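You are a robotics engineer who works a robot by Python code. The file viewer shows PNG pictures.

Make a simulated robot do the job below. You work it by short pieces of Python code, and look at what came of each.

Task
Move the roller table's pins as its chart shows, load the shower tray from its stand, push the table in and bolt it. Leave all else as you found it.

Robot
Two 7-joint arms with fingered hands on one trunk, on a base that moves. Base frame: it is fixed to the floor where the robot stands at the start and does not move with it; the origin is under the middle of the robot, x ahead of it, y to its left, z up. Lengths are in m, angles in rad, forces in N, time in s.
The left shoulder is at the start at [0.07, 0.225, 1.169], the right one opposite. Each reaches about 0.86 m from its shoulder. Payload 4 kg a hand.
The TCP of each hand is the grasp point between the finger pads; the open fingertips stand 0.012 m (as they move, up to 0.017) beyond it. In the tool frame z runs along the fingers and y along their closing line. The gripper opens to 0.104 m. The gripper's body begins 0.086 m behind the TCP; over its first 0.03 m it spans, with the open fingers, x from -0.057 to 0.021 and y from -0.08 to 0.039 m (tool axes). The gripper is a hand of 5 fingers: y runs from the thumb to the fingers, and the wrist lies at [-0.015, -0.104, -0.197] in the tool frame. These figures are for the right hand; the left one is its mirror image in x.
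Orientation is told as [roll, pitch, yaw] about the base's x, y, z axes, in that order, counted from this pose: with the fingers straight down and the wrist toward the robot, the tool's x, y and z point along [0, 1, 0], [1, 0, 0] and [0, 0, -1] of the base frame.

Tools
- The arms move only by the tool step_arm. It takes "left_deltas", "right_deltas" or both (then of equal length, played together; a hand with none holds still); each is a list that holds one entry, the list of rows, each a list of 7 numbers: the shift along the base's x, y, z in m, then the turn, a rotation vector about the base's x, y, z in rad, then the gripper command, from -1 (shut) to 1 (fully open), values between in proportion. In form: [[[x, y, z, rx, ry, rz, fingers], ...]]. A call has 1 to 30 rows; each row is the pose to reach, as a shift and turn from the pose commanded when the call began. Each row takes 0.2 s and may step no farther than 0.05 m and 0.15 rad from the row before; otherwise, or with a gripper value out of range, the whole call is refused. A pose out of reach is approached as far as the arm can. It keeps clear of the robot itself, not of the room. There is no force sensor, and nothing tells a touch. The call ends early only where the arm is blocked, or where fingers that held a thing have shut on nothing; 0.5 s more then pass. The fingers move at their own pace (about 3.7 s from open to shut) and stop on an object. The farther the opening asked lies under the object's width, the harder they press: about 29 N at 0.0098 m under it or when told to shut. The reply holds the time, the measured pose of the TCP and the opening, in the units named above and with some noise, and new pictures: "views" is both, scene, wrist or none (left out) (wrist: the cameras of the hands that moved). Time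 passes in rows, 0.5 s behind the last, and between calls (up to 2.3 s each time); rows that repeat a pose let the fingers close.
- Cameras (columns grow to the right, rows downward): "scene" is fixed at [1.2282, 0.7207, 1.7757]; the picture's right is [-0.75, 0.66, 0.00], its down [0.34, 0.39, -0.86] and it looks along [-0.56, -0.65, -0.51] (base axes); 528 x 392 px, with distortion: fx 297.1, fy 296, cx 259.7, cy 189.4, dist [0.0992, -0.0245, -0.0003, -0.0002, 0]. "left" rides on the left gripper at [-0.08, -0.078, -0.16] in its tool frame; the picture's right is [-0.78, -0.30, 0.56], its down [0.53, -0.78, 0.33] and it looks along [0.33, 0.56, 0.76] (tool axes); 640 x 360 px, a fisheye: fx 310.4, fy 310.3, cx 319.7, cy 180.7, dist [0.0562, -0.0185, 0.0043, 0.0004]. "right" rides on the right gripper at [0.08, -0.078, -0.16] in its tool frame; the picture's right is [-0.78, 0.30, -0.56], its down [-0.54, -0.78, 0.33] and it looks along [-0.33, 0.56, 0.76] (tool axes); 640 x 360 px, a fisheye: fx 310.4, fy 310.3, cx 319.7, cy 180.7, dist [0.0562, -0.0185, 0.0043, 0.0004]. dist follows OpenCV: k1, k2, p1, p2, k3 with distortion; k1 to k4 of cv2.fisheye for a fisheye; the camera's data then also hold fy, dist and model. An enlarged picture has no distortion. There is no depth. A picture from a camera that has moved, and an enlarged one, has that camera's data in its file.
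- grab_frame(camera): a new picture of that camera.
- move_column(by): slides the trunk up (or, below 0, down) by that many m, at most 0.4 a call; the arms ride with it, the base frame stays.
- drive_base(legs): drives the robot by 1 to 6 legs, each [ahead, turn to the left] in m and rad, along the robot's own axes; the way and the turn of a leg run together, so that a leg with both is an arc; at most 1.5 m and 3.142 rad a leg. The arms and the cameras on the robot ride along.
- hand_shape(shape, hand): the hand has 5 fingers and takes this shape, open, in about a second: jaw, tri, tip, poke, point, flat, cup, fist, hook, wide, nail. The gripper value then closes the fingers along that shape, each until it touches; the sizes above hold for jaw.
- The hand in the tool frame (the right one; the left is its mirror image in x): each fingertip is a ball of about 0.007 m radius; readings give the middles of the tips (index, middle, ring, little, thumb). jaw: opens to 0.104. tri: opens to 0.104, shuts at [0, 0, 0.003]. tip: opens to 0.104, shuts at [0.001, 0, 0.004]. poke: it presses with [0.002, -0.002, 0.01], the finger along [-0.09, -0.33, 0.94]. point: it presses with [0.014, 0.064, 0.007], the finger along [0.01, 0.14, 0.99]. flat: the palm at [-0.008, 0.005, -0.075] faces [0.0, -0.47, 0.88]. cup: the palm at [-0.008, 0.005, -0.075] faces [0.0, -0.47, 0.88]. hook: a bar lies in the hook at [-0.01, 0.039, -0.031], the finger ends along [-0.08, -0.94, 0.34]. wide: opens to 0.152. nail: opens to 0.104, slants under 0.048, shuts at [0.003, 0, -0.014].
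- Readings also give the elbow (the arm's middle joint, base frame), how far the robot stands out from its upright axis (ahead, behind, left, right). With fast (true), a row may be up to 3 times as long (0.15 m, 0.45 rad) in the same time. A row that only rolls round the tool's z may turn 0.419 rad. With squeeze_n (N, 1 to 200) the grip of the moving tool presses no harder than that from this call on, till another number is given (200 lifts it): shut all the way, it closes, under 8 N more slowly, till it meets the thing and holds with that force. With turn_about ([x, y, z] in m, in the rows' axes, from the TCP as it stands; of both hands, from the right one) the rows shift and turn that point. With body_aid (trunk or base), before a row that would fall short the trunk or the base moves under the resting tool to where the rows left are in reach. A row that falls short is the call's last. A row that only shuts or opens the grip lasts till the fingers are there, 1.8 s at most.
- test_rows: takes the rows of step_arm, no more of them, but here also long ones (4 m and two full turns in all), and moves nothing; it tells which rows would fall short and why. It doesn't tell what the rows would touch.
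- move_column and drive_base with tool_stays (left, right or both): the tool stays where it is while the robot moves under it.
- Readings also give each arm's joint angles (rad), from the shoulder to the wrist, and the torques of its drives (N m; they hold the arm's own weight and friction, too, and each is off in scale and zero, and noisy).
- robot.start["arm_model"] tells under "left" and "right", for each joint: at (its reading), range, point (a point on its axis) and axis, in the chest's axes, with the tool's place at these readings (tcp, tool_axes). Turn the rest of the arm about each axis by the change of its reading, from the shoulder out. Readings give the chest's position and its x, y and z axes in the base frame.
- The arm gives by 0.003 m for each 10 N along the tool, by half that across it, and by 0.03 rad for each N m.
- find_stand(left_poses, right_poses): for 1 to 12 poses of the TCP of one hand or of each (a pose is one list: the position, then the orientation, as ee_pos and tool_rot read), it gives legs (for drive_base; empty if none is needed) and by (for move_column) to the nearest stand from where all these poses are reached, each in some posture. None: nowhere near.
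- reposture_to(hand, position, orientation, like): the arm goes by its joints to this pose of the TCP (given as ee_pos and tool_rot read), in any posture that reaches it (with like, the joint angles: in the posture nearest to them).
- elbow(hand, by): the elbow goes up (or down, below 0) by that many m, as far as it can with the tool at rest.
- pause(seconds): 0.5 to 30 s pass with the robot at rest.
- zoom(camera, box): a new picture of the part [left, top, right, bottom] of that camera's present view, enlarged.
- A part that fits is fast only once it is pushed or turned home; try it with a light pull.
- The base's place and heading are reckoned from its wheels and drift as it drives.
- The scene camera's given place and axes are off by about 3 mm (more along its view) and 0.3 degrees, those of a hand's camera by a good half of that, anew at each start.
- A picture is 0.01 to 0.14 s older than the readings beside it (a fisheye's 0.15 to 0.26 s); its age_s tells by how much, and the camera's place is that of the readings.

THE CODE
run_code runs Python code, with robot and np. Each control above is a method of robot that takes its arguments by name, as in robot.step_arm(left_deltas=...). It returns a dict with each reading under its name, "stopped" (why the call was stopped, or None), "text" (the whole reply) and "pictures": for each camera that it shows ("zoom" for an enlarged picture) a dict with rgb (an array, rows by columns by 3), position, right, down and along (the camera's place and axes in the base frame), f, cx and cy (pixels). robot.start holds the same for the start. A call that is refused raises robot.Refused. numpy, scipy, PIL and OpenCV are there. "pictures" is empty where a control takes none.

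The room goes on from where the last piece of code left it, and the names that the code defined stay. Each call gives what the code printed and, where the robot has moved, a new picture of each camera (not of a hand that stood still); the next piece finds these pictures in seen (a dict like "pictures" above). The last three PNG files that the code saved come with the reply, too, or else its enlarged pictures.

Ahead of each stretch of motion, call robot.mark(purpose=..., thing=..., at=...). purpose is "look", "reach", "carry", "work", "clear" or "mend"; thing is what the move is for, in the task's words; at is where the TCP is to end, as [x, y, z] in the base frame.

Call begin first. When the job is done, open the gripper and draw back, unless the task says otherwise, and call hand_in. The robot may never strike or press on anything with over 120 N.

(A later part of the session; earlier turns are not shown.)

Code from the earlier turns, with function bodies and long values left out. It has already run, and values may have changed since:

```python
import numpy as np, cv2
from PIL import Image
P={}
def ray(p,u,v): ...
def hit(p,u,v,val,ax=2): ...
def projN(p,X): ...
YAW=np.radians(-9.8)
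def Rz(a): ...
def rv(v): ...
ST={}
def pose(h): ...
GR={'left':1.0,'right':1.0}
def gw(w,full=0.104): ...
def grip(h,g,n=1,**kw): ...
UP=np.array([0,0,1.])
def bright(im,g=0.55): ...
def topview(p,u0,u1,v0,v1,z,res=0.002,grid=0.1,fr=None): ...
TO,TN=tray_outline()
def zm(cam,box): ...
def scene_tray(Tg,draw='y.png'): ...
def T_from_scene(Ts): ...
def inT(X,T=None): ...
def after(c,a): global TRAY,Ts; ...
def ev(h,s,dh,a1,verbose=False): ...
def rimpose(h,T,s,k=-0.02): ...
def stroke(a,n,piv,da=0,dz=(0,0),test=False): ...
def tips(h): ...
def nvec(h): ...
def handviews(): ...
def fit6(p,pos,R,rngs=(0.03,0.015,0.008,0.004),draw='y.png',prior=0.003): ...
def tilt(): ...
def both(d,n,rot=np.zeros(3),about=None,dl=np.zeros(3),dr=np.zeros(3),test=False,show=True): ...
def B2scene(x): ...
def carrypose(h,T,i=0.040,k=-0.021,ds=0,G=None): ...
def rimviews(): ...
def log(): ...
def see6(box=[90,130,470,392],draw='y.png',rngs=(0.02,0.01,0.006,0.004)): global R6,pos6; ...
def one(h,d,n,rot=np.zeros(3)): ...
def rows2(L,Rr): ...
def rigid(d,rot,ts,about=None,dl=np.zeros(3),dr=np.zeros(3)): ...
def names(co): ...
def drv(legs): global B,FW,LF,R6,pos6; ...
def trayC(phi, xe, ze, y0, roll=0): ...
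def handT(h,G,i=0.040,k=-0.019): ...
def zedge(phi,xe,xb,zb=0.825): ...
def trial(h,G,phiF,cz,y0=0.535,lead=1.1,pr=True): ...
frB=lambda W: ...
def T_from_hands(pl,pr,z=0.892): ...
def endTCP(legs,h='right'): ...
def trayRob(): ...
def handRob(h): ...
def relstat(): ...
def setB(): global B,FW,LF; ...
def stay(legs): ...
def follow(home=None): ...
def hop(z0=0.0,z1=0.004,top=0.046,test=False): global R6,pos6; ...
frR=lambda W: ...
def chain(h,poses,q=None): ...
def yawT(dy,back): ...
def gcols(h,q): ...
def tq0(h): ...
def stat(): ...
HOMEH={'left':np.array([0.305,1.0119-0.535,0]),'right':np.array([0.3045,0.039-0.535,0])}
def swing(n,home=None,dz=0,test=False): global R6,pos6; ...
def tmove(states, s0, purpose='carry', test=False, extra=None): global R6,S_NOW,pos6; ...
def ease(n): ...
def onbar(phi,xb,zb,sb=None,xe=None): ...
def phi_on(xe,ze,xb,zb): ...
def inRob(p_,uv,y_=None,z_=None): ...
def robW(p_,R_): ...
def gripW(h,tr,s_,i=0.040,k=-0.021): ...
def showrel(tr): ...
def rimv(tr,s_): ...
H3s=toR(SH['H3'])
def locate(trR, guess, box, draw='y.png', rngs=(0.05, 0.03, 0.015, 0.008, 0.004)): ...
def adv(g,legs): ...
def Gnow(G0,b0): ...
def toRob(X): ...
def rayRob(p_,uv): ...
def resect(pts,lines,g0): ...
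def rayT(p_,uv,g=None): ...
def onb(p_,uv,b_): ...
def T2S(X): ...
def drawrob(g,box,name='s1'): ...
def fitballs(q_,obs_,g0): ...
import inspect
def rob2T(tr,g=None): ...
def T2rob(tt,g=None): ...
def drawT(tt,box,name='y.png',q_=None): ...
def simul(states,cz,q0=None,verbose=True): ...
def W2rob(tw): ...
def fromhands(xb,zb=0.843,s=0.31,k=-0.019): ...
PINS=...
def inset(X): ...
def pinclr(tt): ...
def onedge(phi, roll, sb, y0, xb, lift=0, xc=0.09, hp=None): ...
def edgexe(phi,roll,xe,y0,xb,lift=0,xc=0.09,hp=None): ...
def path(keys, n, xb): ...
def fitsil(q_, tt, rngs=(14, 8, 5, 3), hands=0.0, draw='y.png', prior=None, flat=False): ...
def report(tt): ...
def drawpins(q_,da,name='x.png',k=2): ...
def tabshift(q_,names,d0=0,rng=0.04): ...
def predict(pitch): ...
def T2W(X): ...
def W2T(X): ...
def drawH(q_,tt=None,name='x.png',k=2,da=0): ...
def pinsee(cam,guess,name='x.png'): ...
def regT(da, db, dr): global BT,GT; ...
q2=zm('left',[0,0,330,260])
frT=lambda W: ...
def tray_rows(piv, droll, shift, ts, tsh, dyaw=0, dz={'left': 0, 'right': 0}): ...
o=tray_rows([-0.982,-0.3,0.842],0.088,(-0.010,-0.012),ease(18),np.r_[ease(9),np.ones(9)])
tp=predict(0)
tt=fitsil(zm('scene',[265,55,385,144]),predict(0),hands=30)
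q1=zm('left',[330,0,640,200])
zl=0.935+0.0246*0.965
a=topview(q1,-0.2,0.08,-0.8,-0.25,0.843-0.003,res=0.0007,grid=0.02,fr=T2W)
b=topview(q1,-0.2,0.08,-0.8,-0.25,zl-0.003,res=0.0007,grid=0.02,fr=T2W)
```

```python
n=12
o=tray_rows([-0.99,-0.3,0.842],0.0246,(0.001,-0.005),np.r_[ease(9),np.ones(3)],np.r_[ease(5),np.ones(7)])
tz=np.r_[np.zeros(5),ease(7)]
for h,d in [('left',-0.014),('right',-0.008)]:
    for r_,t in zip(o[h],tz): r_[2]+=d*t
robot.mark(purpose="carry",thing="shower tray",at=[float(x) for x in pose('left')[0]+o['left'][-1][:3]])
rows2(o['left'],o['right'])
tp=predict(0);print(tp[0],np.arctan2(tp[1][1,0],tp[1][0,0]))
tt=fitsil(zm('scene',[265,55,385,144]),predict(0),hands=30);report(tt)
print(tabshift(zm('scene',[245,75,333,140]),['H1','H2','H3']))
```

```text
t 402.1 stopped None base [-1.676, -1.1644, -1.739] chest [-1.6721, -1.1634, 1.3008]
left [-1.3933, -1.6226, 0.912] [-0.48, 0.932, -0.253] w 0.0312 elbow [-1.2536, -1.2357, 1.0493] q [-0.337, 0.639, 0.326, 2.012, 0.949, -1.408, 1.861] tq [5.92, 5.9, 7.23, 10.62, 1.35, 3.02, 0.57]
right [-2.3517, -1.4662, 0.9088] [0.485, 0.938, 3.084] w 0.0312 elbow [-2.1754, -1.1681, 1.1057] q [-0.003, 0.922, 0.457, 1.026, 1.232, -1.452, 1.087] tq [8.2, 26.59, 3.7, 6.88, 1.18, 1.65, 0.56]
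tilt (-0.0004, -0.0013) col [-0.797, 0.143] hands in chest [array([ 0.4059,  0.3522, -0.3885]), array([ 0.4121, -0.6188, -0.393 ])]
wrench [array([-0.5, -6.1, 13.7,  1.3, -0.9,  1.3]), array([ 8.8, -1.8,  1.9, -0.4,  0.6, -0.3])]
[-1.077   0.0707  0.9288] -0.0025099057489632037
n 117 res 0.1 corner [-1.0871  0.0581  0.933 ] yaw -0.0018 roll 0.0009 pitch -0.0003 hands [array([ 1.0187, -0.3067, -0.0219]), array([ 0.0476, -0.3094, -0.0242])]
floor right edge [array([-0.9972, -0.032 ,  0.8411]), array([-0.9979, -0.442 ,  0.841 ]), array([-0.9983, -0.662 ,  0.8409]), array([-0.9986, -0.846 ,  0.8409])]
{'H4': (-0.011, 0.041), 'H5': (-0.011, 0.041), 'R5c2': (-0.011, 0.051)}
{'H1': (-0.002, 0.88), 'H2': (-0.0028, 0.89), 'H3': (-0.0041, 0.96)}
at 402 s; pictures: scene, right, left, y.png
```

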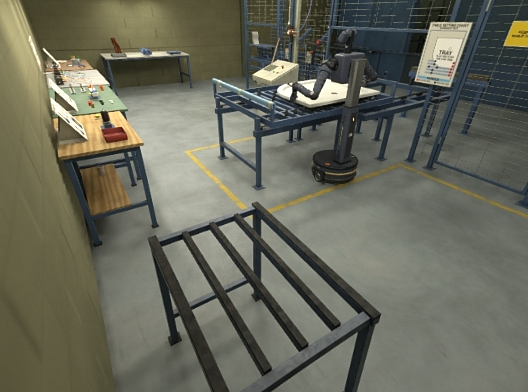

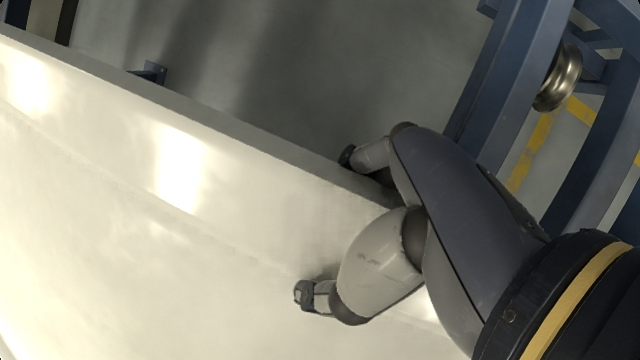

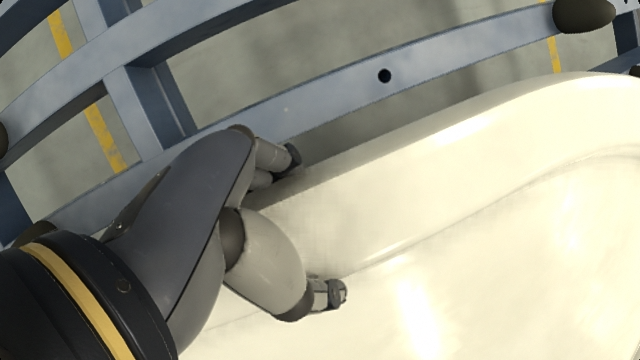

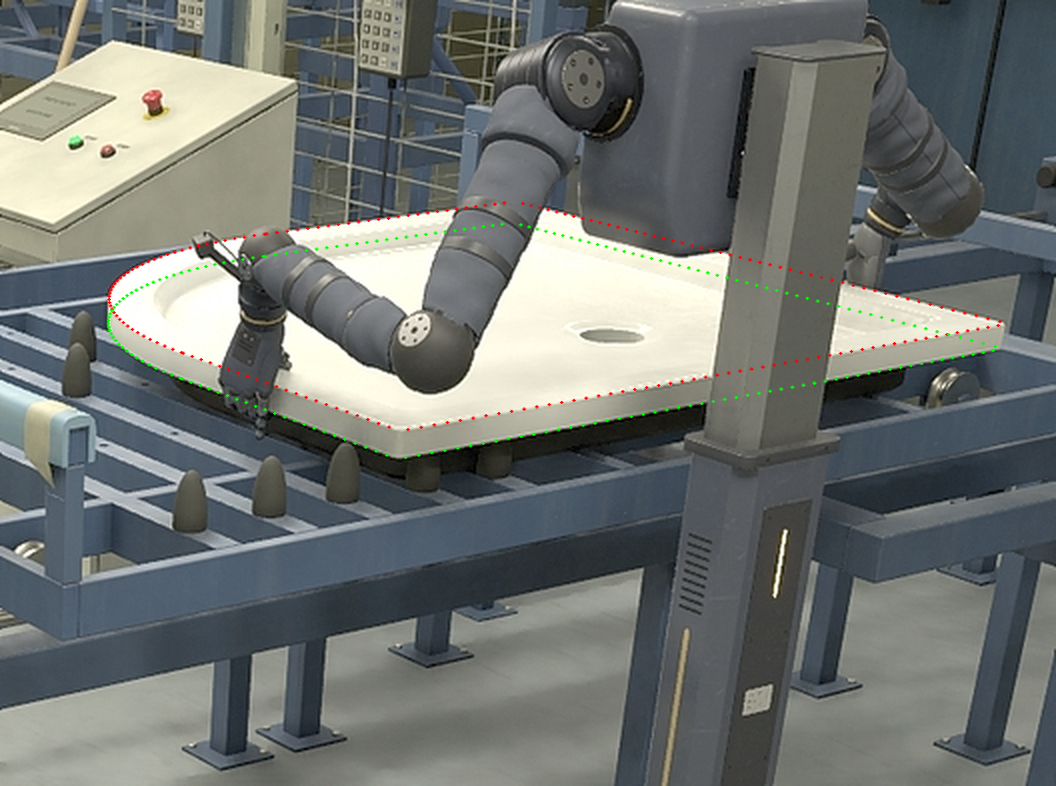

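```python
q=zm('scene',[412,16,492,92]);im=np.array(Image.fromarray(q['rgb']).resize((1056,786),Image.LANCZOS))
guess={'H1':(511,604),'H2':(520,574),'H3':(529,544),'H4':(542,514),'H5':(551,483),'R3c3':(390,522),'R4c2':(362,487),'R5c2':(372,457),'R3c1':(311,509),'R2c2':(344,545),'R1c2':(336,573)}
src=[];dst=[]
for n,(u_,v_) in guess.items():
    sub=(im[v_-16:v_+17,u_-16:u_+17,1]<85).astype(np.uint8);sub=cv2.morphologyEx(sub,cv2.MORPH_OPEN,np.ones((7,7),np.uint8));ys,xs=np.nonzero(sub);src.append([u_-16+xs.mean(),v_-16+ys.mean()]);dst.append(PINS[n])
Hc,_=cv2.findHomography(np.array(dst,float),np.array(src));print((cv2.perspectiveTransform(np.array(src)[None],np.linalg.inv(Hc))[0]-dst).round(4).T)
aa,bb=np.meshgrid(np.arange(-1.2,0.35,0.0013),np.arange(0.2,-1.1,-0.0013));uv=cv2.perspectiveTransform(np.stack([aa,bb],-1),Hc).astype(np.float32);r_=cv2.remap(im,uv[...,0],uv[...,1],cv2.INTER_CUBIC)
for X in TO+[-1.079,0.063,0]: cv2.circle(r_,(int(round((X[0]+1.2)/0.0013)),int(round((0.2-X[1])/0.0013))),2,(0,0,255),-1)
Image.fromarray(r_).save('x.png')
```

```text
[[-0.0017  0.0004  0.0006  0.0007  0.0002  0.     -0.0004 -0.0016  0.001   0.0006  0.0001]
 [ 0.0004  0.0004  0.0005 -0.0002  0.     -0.0034  0.002  -0.0003  0.0014 -0.001   0.0004]]
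at 402 s; pictures: x.png
```

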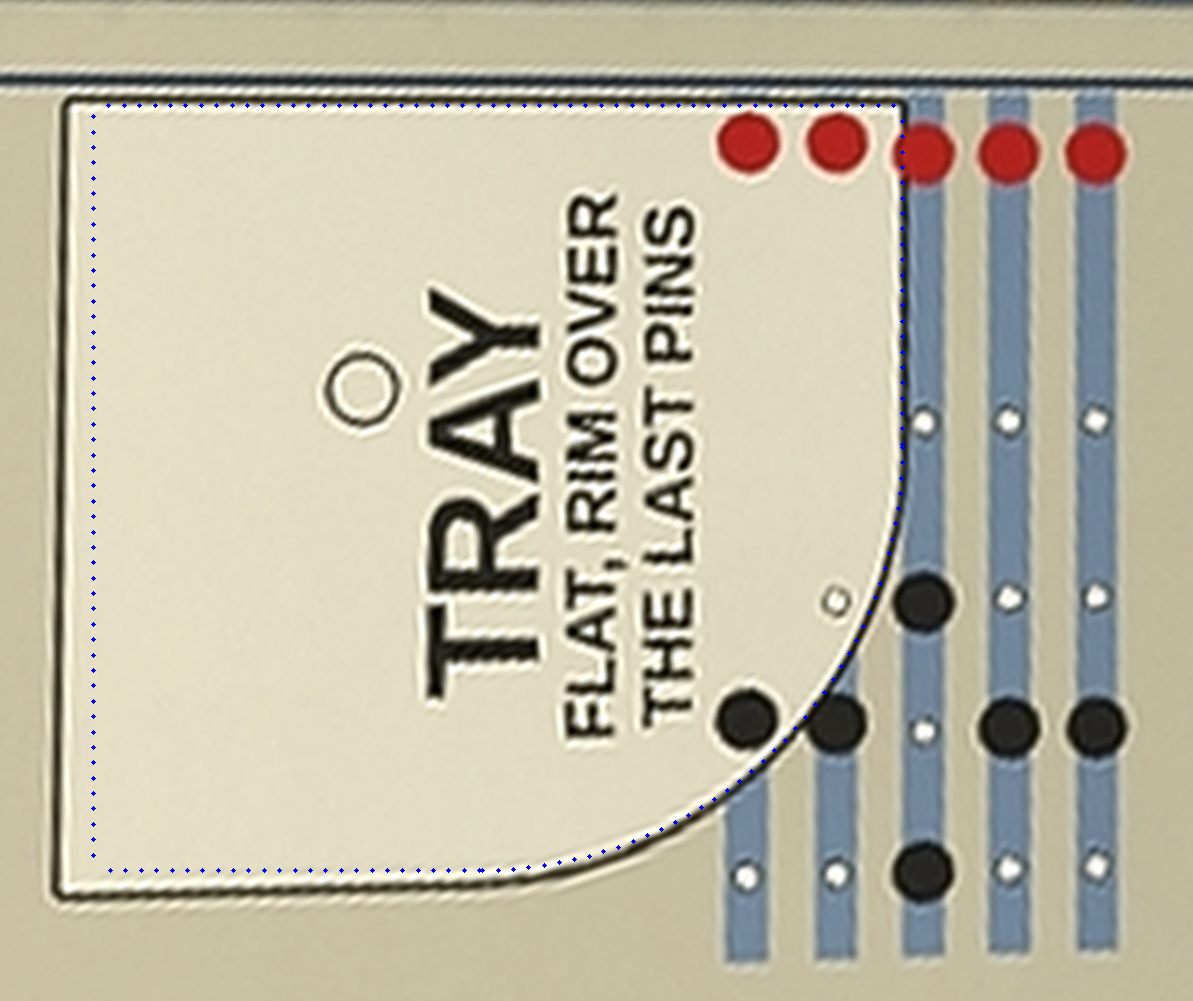

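```python
robot.mark(purpose="clear",thing="shower tray",at=[float(x) for x in pose('left')[0]])
grip('both',gw(0.095));stat()
for h in GR:
    p_,R_=rob2T(handRob(h));print(h,p_,[(p_+R_@np.array(t)).round(3) for t in ST[h+'_fingertips']])
print(HOMEH);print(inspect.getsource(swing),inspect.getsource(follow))
Image.fromarray(bright(zm('scene',[370,60,490,150])['rgb'],0.55)).resize((1056,784),Image.LANCZOS).save('z.png')
Image.fromarray(bright(zm('scene',[245,105,365,195])['rgb'],0.5)).resize((1056,784),Image.LANCZOS).save('y.png')
```

```text
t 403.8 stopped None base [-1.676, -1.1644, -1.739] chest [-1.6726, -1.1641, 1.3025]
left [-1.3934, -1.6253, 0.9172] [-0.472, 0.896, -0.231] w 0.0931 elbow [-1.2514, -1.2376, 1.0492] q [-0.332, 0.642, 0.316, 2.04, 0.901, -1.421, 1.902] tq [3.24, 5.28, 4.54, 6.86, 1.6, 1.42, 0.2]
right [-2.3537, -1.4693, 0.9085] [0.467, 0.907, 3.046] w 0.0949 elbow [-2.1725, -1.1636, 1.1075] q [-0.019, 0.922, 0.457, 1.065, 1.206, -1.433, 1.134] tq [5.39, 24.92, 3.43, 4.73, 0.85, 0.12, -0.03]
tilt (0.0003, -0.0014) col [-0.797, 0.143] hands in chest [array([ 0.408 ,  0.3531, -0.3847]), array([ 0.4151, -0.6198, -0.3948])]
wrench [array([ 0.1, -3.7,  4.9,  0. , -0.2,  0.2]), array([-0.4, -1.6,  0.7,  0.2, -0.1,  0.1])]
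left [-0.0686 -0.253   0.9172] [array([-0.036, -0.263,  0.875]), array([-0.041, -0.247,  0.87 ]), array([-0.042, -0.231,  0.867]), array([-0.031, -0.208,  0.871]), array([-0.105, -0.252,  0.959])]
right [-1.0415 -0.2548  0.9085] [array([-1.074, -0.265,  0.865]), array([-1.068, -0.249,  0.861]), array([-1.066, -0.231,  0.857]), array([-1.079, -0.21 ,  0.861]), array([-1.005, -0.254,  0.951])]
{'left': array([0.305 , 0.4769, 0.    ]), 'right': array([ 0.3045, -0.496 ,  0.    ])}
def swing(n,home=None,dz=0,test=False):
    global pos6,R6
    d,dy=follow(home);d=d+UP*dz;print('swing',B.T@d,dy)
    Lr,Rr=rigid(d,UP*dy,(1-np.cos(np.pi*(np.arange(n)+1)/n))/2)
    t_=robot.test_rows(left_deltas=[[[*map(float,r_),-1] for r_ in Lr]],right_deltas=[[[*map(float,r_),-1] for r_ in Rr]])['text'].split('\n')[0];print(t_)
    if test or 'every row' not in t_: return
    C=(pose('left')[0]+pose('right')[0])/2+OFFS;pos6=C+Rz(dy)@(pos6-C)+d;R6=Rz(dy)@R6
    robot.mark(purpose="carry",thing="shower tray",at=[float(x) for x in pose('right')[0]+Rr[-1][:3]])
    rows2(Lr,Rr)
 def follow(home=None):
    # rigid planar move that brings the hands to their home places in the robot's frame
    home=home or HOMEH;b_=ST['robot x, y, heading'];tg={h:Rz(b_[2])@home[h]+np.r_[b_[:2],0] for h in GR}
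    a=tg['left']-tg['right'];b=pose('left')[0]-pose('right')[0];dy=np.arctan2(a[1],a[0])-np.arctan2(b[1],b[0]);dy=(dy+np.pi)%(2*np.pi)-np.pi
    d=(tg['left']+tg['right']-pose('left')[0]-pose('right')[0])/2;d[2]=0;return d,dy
at 404 s; pictures: scene, right, left, z.png, y.png
```

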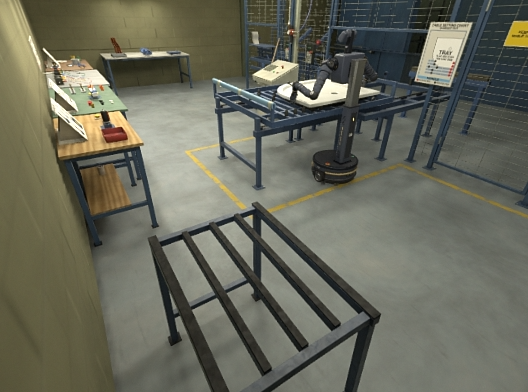

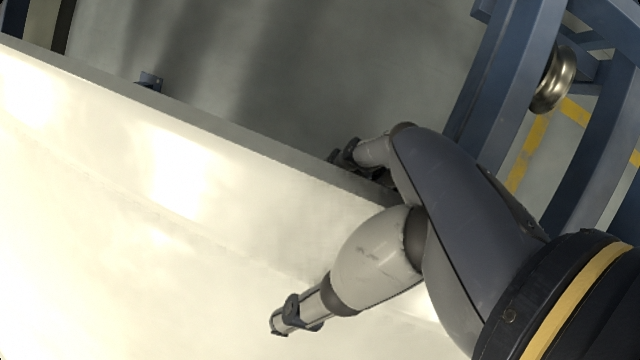

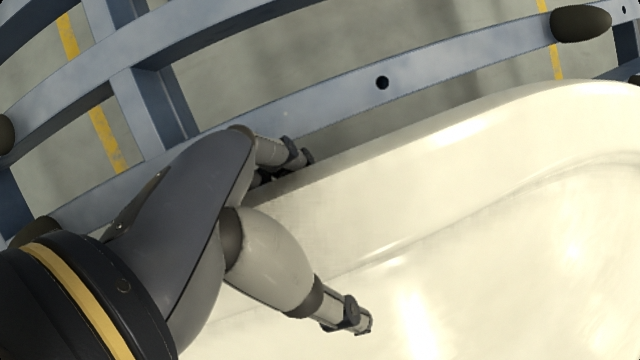

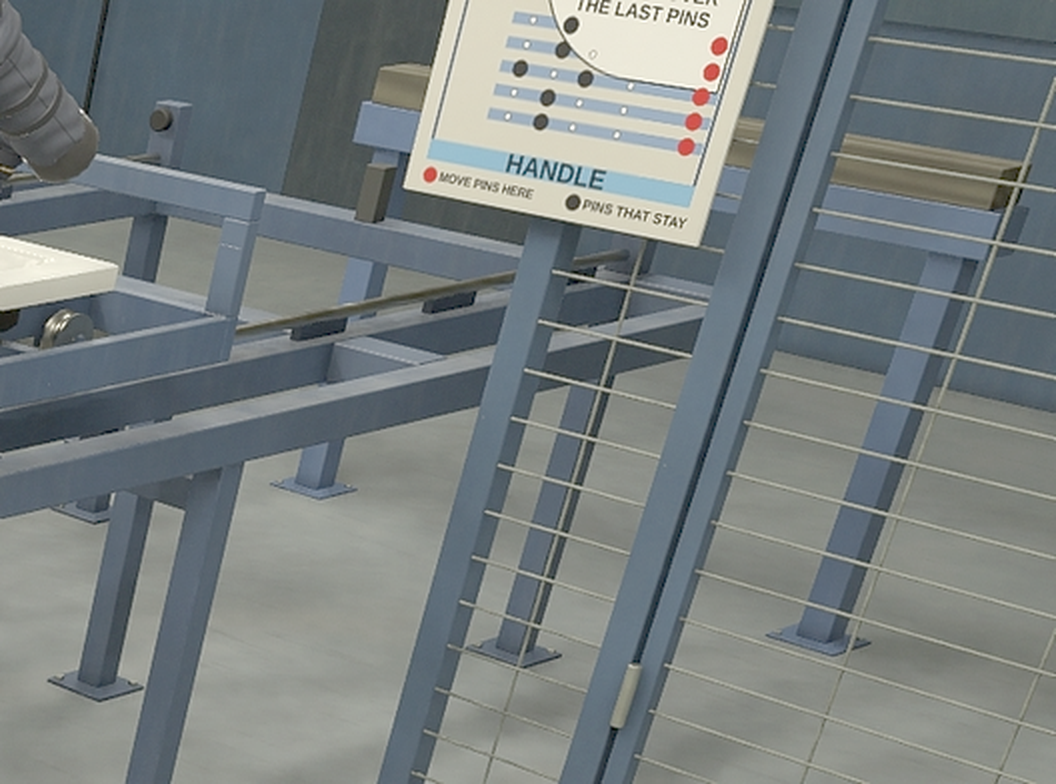

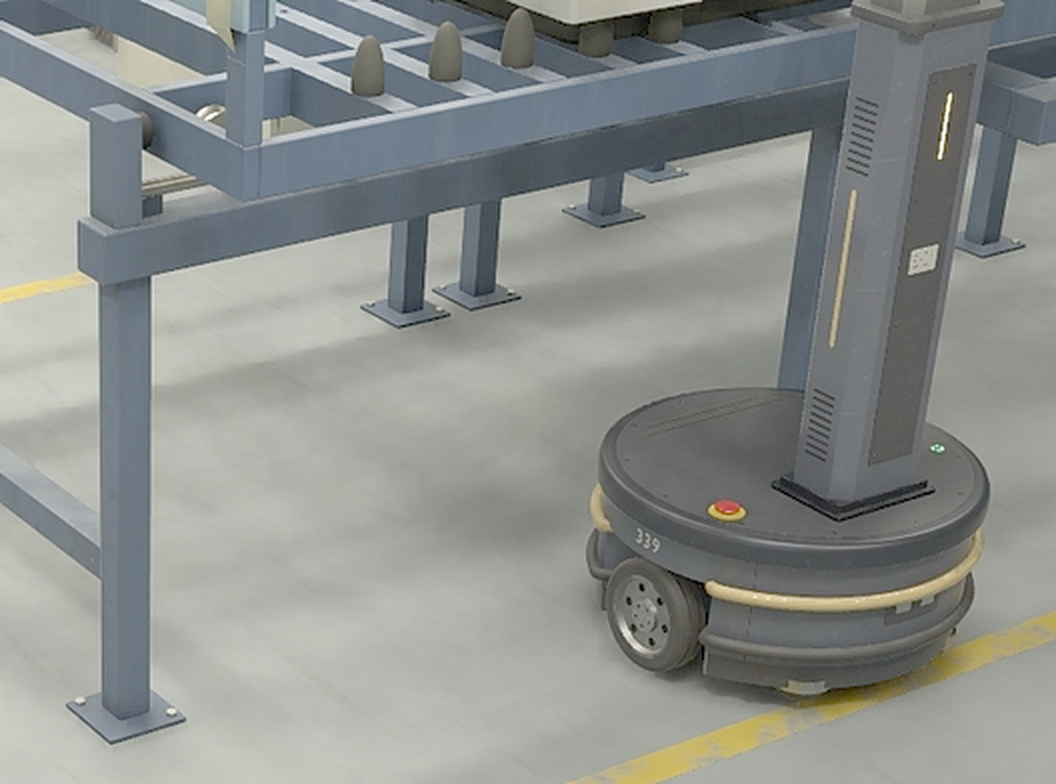

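```python
import os
print([(f,os.path.getmtime(f)%100000) for f in sorted(os.listdir('.'),key=os.path.getmtime) if f.endswith('.png')])
for k,v in P.items(): print(k,v['rgb'].shape,np.round(v['position'],2),np.round(v['along'],2),round(v['f']))
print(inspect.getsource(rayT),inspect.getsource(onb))
q_=zm('scene',[370,60,490,150])
def sray(q_,u,v):
    c,d=ray(q_,u,v) if ray.__code__.co_argcount==3 else ray(q_,(u,v));return c,d
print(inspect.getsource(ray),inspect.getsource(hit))
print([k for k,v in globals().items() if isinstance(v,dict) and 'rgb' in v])
```

```text
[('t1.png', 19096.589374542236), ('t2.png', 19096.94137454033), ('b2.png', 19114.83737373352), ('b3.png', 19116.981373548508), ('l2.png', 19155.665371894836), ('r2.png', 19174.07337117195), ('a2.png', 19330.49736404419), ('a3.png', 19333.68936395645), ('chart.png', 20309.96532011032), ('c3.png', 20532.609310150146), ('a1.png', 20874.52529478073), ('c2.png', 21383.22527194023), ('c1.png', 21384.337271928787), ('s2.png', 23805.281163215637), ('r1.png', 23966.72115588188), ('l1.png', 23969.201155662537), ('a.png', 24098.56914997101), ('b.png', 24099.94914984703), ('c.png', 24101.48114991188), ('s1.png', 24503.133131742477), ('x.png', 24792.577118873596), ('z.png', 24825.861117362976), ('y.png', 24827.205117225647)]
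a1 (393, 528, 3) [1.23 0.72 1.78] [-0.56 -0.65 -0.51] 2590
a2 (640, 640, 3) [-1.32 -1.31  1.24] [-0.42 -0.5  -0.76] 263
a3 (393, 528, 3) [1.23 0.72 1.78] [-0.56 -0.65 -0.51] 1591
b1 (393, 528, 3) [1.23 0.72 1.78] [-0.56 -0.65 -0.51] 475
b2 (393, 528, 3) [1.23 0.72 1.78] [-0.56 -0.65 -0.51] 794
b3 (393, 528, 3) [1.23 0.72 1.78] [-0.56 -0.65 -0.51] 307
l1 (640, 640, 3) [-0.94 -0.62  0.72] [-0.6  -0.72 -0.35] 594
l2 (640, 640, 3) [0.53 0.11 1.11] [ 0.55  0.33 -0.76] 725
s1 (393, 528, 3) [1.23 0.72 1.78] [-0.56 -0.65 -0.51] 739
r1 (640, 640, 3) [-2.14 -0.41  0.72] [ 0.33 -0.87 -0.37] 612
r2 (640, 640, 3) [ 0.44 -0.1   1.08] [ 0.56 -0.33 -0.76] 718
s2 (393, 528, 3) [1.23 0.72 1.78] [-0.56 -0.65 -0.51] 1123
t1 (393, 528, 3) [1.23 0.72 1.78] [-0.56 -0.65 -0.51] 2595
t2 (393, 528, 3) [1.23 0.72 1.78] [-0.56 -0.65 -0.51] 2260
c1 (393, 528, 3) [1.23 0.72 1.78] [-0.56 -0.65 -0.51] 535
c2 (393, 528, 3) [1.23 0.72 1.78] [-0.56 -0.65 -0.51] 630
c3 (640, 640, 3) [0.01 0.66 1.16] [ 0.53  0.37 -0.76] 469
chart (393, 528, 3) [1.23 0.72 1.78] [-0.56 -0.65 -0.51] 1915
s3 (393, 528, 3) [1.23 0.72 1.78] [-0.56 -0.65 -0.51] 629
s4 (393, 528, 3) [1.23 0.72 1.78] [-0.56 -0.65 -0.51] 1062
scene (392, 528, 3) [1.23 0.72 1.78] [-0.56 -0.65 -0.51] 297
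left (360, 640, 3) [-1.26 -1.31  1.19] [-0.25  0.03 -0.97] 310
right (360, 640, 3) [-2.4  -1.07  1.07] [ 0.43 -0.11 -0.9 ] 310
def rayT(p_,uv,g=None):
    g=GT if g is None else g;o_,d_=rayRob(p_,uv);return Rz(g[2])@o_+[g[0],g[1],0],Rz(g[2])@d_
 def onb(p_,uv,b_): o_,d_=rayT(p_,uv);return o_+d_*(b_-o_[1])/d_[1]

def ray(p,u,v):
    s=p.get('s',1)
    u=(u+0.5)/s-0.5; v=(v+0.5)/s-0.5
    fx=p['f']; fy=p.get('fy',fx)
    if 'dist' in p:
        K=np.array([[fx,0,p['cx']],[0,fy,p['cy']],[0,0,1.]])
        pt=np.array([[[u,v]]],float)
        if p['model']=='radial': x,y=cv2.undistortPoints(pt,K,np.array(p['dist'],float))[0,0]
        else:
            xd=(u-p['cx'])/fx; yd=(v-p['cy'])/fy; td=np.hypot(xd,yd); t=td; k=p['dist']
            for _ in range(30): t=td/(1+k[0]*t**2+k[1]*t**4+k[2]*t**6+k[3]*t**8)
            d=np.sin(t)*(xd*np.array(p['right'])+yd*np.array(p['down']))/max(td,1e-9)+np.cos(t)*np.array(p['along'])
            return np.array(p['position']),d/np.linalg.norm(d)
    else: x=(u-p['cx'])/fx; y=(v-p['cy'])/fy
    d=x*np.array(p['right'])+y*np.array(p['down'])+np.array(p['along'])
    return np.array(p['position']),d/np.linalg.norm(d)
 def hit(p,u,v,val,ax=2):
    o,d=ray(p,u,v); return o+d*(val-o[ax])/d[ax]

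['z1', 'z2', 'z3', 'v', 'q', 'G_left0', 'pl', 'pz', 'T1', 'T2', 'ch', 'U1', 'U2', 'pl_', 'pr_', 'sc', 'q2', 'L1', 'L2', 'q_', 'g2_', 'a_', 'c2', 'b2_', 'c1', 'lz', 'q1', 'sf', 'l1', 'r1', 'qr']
at 404 s; pictures: 853_zoom.png
```

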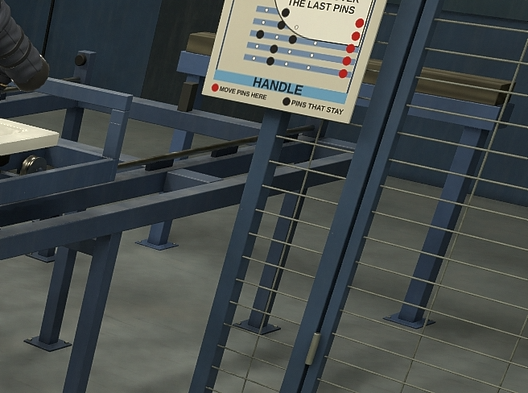

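```python
def sT(q_,u,v,val,ax):
    o,d=ray(q_,u,v);o=Rz(-YAW)@o-H3s;d=Rz(-YAW)@d;return o+d*(val-o[ax])/d[ax]
print('far bumper',sT(q_,80.2,59.3,0.81,2),sT(q_,80.2,59.3,-1.07,1))
print('near last leg foot',sT(q_,257,326,0.005,2),'outer leg',sT(q_,48,343,0.005,2),sT(q_,157,244,0.005,2))
print('table rear corner top',sT(q_,118.5,158.5,0.843,2))
qq=zm('scene',[205,60,335,158]);print('front bumper',sT(qq,227,237,-0.11,1),sT(qq,64,155.5,0.81,2),'table front corner',sT(qq,273,245,0.843,2))
Image.fromarray(bright(P['l1']['rgb'],0.5)).resize((1280,1280),Image.LANCZOS).save('a.png');Image.fromarray(bright(P['r1']['rgb'],0.5)).resize((1280,1280),Image.LANCZOS).save('b.png');Image.fromarray(bright(P['a2']['rgb'],0.5)).resize((1280,1280),Image.LANCZOS).save('c.png')
```

```text
far bumper [-2.6078 -1.0911  0.81  ] [-2.5803 -1.07    0.8157]
near last leg foot [-2.6699 -0.1309  0.005 ] outer leg [-1.8659 -0.418   0.005 ] [-3.2118 -0.9694  0.005 ]
table rear corner top [-1.3099  0.0964  0.843 ]
front bumper [ 0.4649 -0.11    0.8105] [ 0.4742 -1.0771  0.81  ] table front corner [0.455  0.0879 0.843 ]
at 404 s; pictures: a.png, b.png, c.png
```

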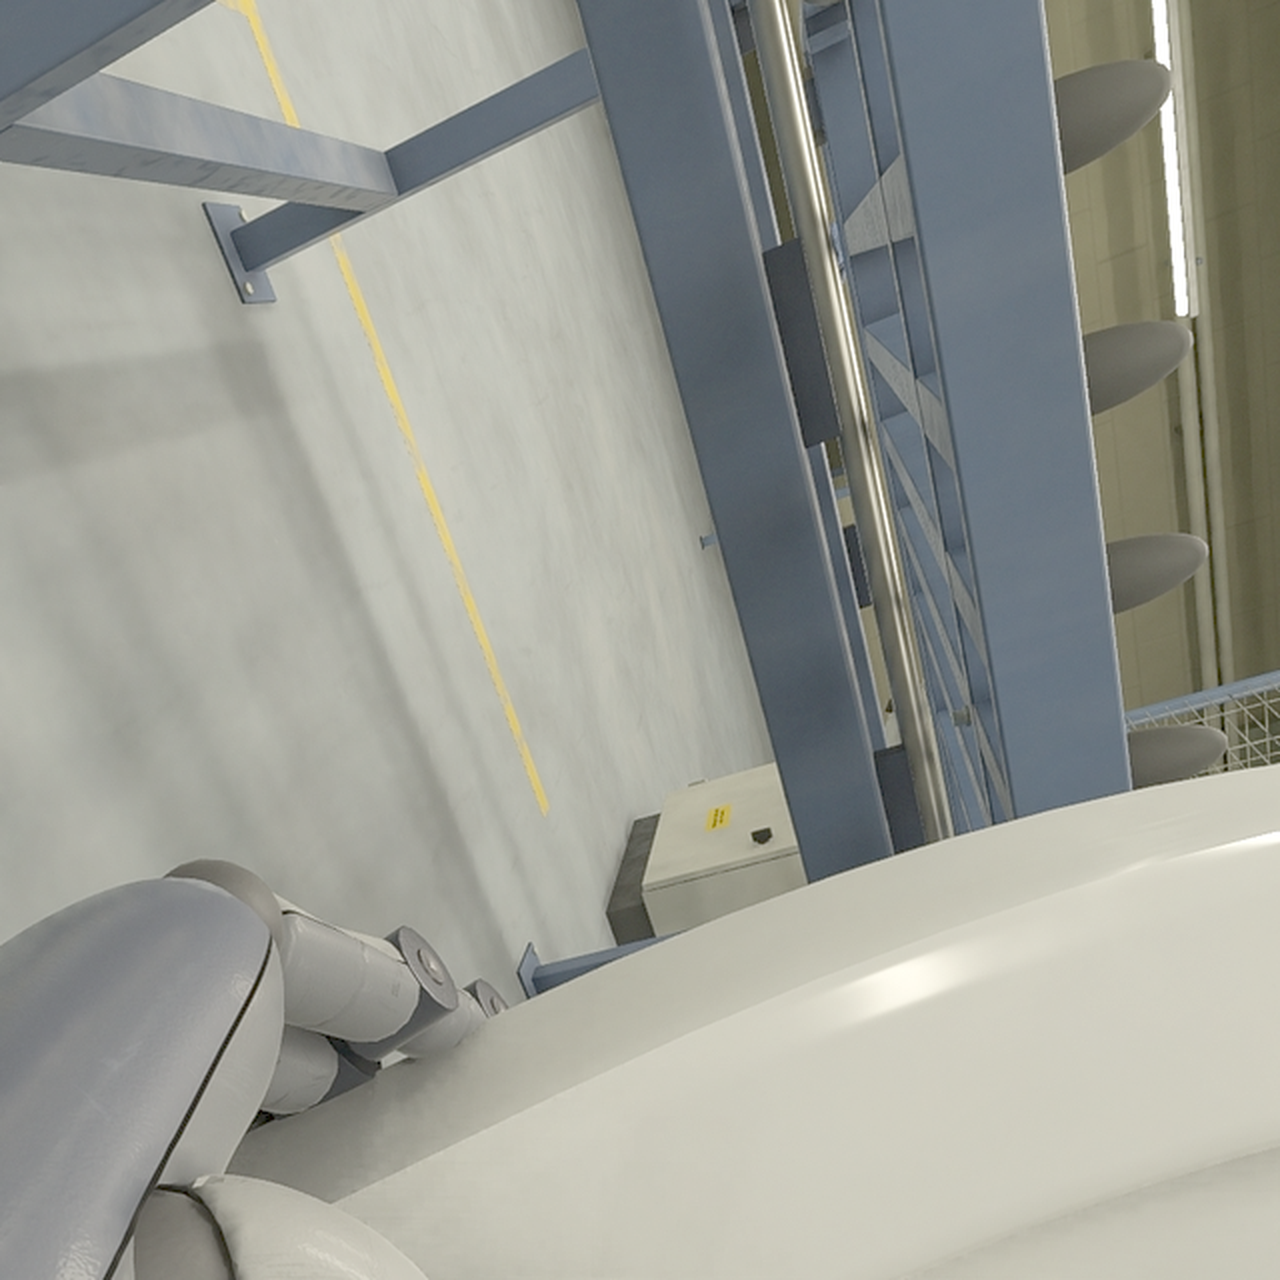

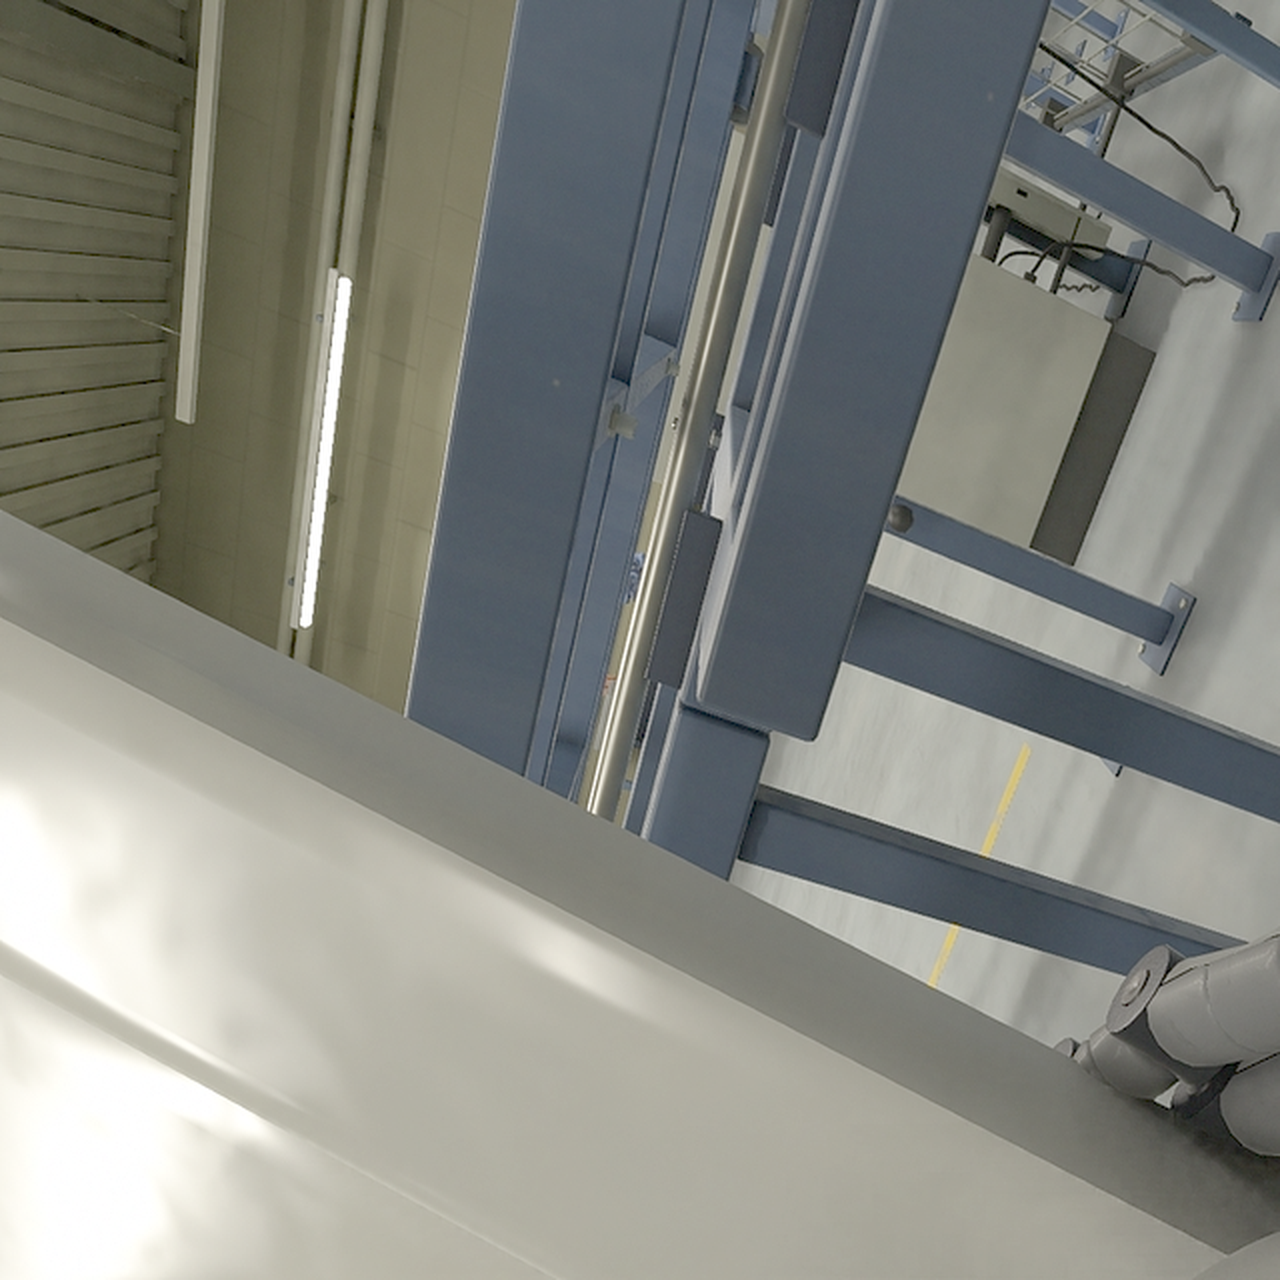

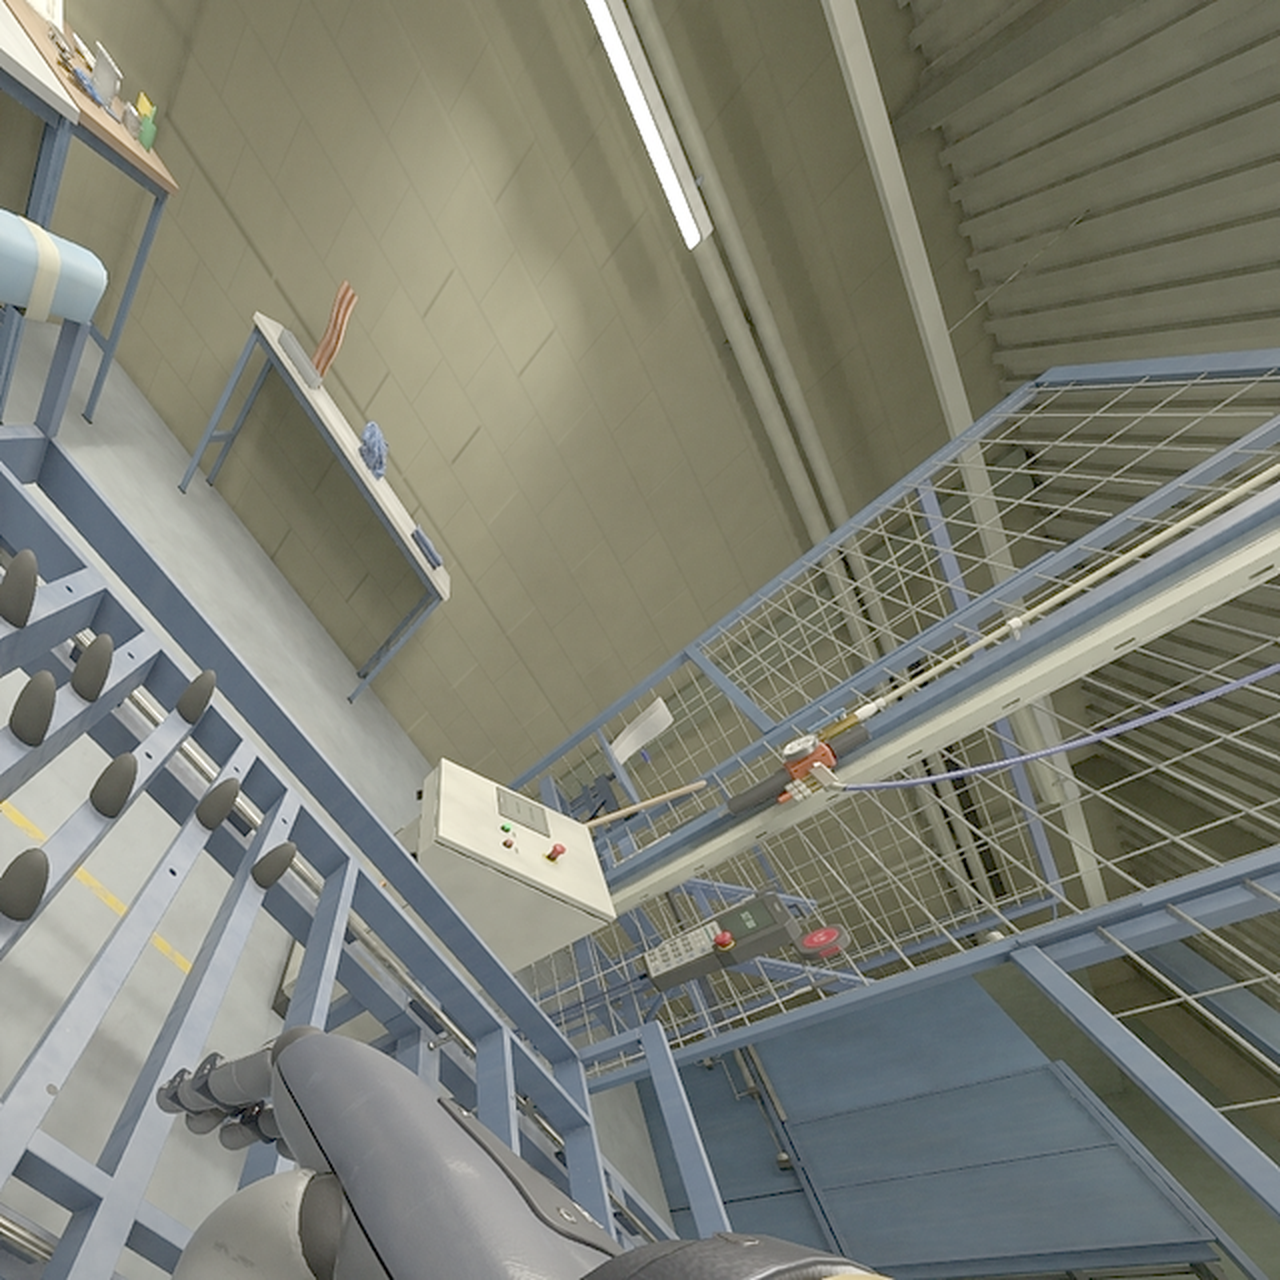

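```python
def rS(q_,u,v): o,d=ray(q_,u,v);return Rz(-YAW)@o-H3s,Rz(-YAW)@d
def rH(q_,u,v): o,d=ray(q_,u,v);return W2T(o),W2T(o+d)-W2T(o)
def tri2(rs):
    M=sum(np.eye(3)-np.outer(d,d) for o,d in rs);X=np.linalg.solve(M,sum((np.eye(3)-np.outer(d,d))@o for o,d in rs));return X,[round(float(np.linalg.norm(np.cross(X-o,d))),4) for o,d in rs]
qs=zm('scene',[245,75,333,140]);print(P['r1'].get('s'),P['a2'].get('s'))
r1_={**P['r1'],'s':2};a2_={**P['a2'],'s':2}
print('rod top',tri2([rS(qs,363.5,100),rH(r1_,676,424)]),tri2([rS(qs,363.5,100),rH(r1_,676,424),rH(a2_,446,1037)]))
print('collar',tri2([rS(qs,363,122.5),rH(r1_,716,438)]))
o,d=rH(r1_,900,517);print('knob',[(o+d*(b_-o[1])/d[1]).round(3) for b_ in (-0.3,-0.6,-0.8,-0.9)])
im=bright(P['r1']['rgb'],0.5)[150:310,280:480];Image.fromarray(im).resize((1200,960),Image.LANCZOS).rotate(-70,expand=True).save('a.png')
im=bright(P['a2']['rgb'],0.5)[480:570,170:280];Image.fromarray(im).resize((1100,900),Image.LANCZOS).save('b.png')
ims=[]
for k in ['z1','z2','z3','v','G_left0','pl','pz','T1','T2','ch','U1','U2','pl_','pr_','sc','L1','L2','g2_','a_','c2','b2_','c1','lz','sf','l1','r1']:
    p=globals()[k];X=T2W([-0.86,-0.85,0.7]) if np.linalg.norm(np.array(p['position'])-P['scene']['position'])>0.1 else T2S([-0.86,-0.85,0.7]);uv=projN({**p,'s':1},X[None])[0]
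    if 0<uv[0]<p['rgb'].shape[1] and 0<uv[1]<p['rgb'].shape[0]: print(k,np.round(p['position'],2),round(p['f']),uv.round())
for k,p in P.items():
    X=T2W([-0.86,-0.85,0.7]) if np.linalg.norm(np.array(p['position'])-P['scene']['position'])>0.1 else T2S([-0.86,-0.85,0.7]);uv=projN({**p,'s':1},X[None])[0]
    if 0<uv[0]<p['rgb'].shape[1] and 0<uv[1]<p['rgb'].shape[0]: print('P',k,np.round(p['position'],2),round(p['f']),uv.round())
```

```text
2 2
rod top (array([-0.8328, -0.9975,  0.7491]), [0.0192, 0.0192]) (array([-0.8385, -0.9846,  0.7546]), [0.017, 0.026, 0.0188])
collar (array([-0.8353, -0.9946,  0.6976]), [0.0175, 0.0175])
knob [array([-0.895, -0.3  ,  0.543]), array([-0.866, -0.6  ,  0.494]), array([-0.846, -0.8  ,  0.462]), array([-0.837, -0.9  ,  0.446])]
z3 [1.23 0.72 1.78] 2260 [362. 108.]
T1 [-1.04 -1.38  1.16] 232 [217. 197.]
T2 [-1.37 -1.36  1.16] 231 [292. 172.]
a_ [-2.14 -0.41  0.72] 612 [353. 209.]
b2_ [-0.94 -0.62  0.72] 594 [481. 525.]
sf [1.23 0.72 1.78] 297 [313.  98.]
l1 [-0.94 -0.62  0.72] 594 [481. 525.]
r1 [-2.14 -0.41  0.72] 612 [353. 209.]
P a2 [-1.32 -1.31  1.24] 263 [210. 545.]
P b3 [1.23 0.72 1.78] 307 [315.  96.]
P l1 [-0.94 -0.62  0.72] 594 [481. 525.]
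P s1 [1.23 0.72 1.78] 739 [94. 92.]
P r1 [-2.14 -0.41  0.72] 612 [353. 209.]
P s2 [1.23 0.72 1.78] 1123 [ 58. 103.]
P t2 [1.23 0.72 1.78] 2260 [362. 108.]
P scene [1.23 0.72 1.78] 297 [313.  98.]
at 404 s; pictures: a.png, b.png
```

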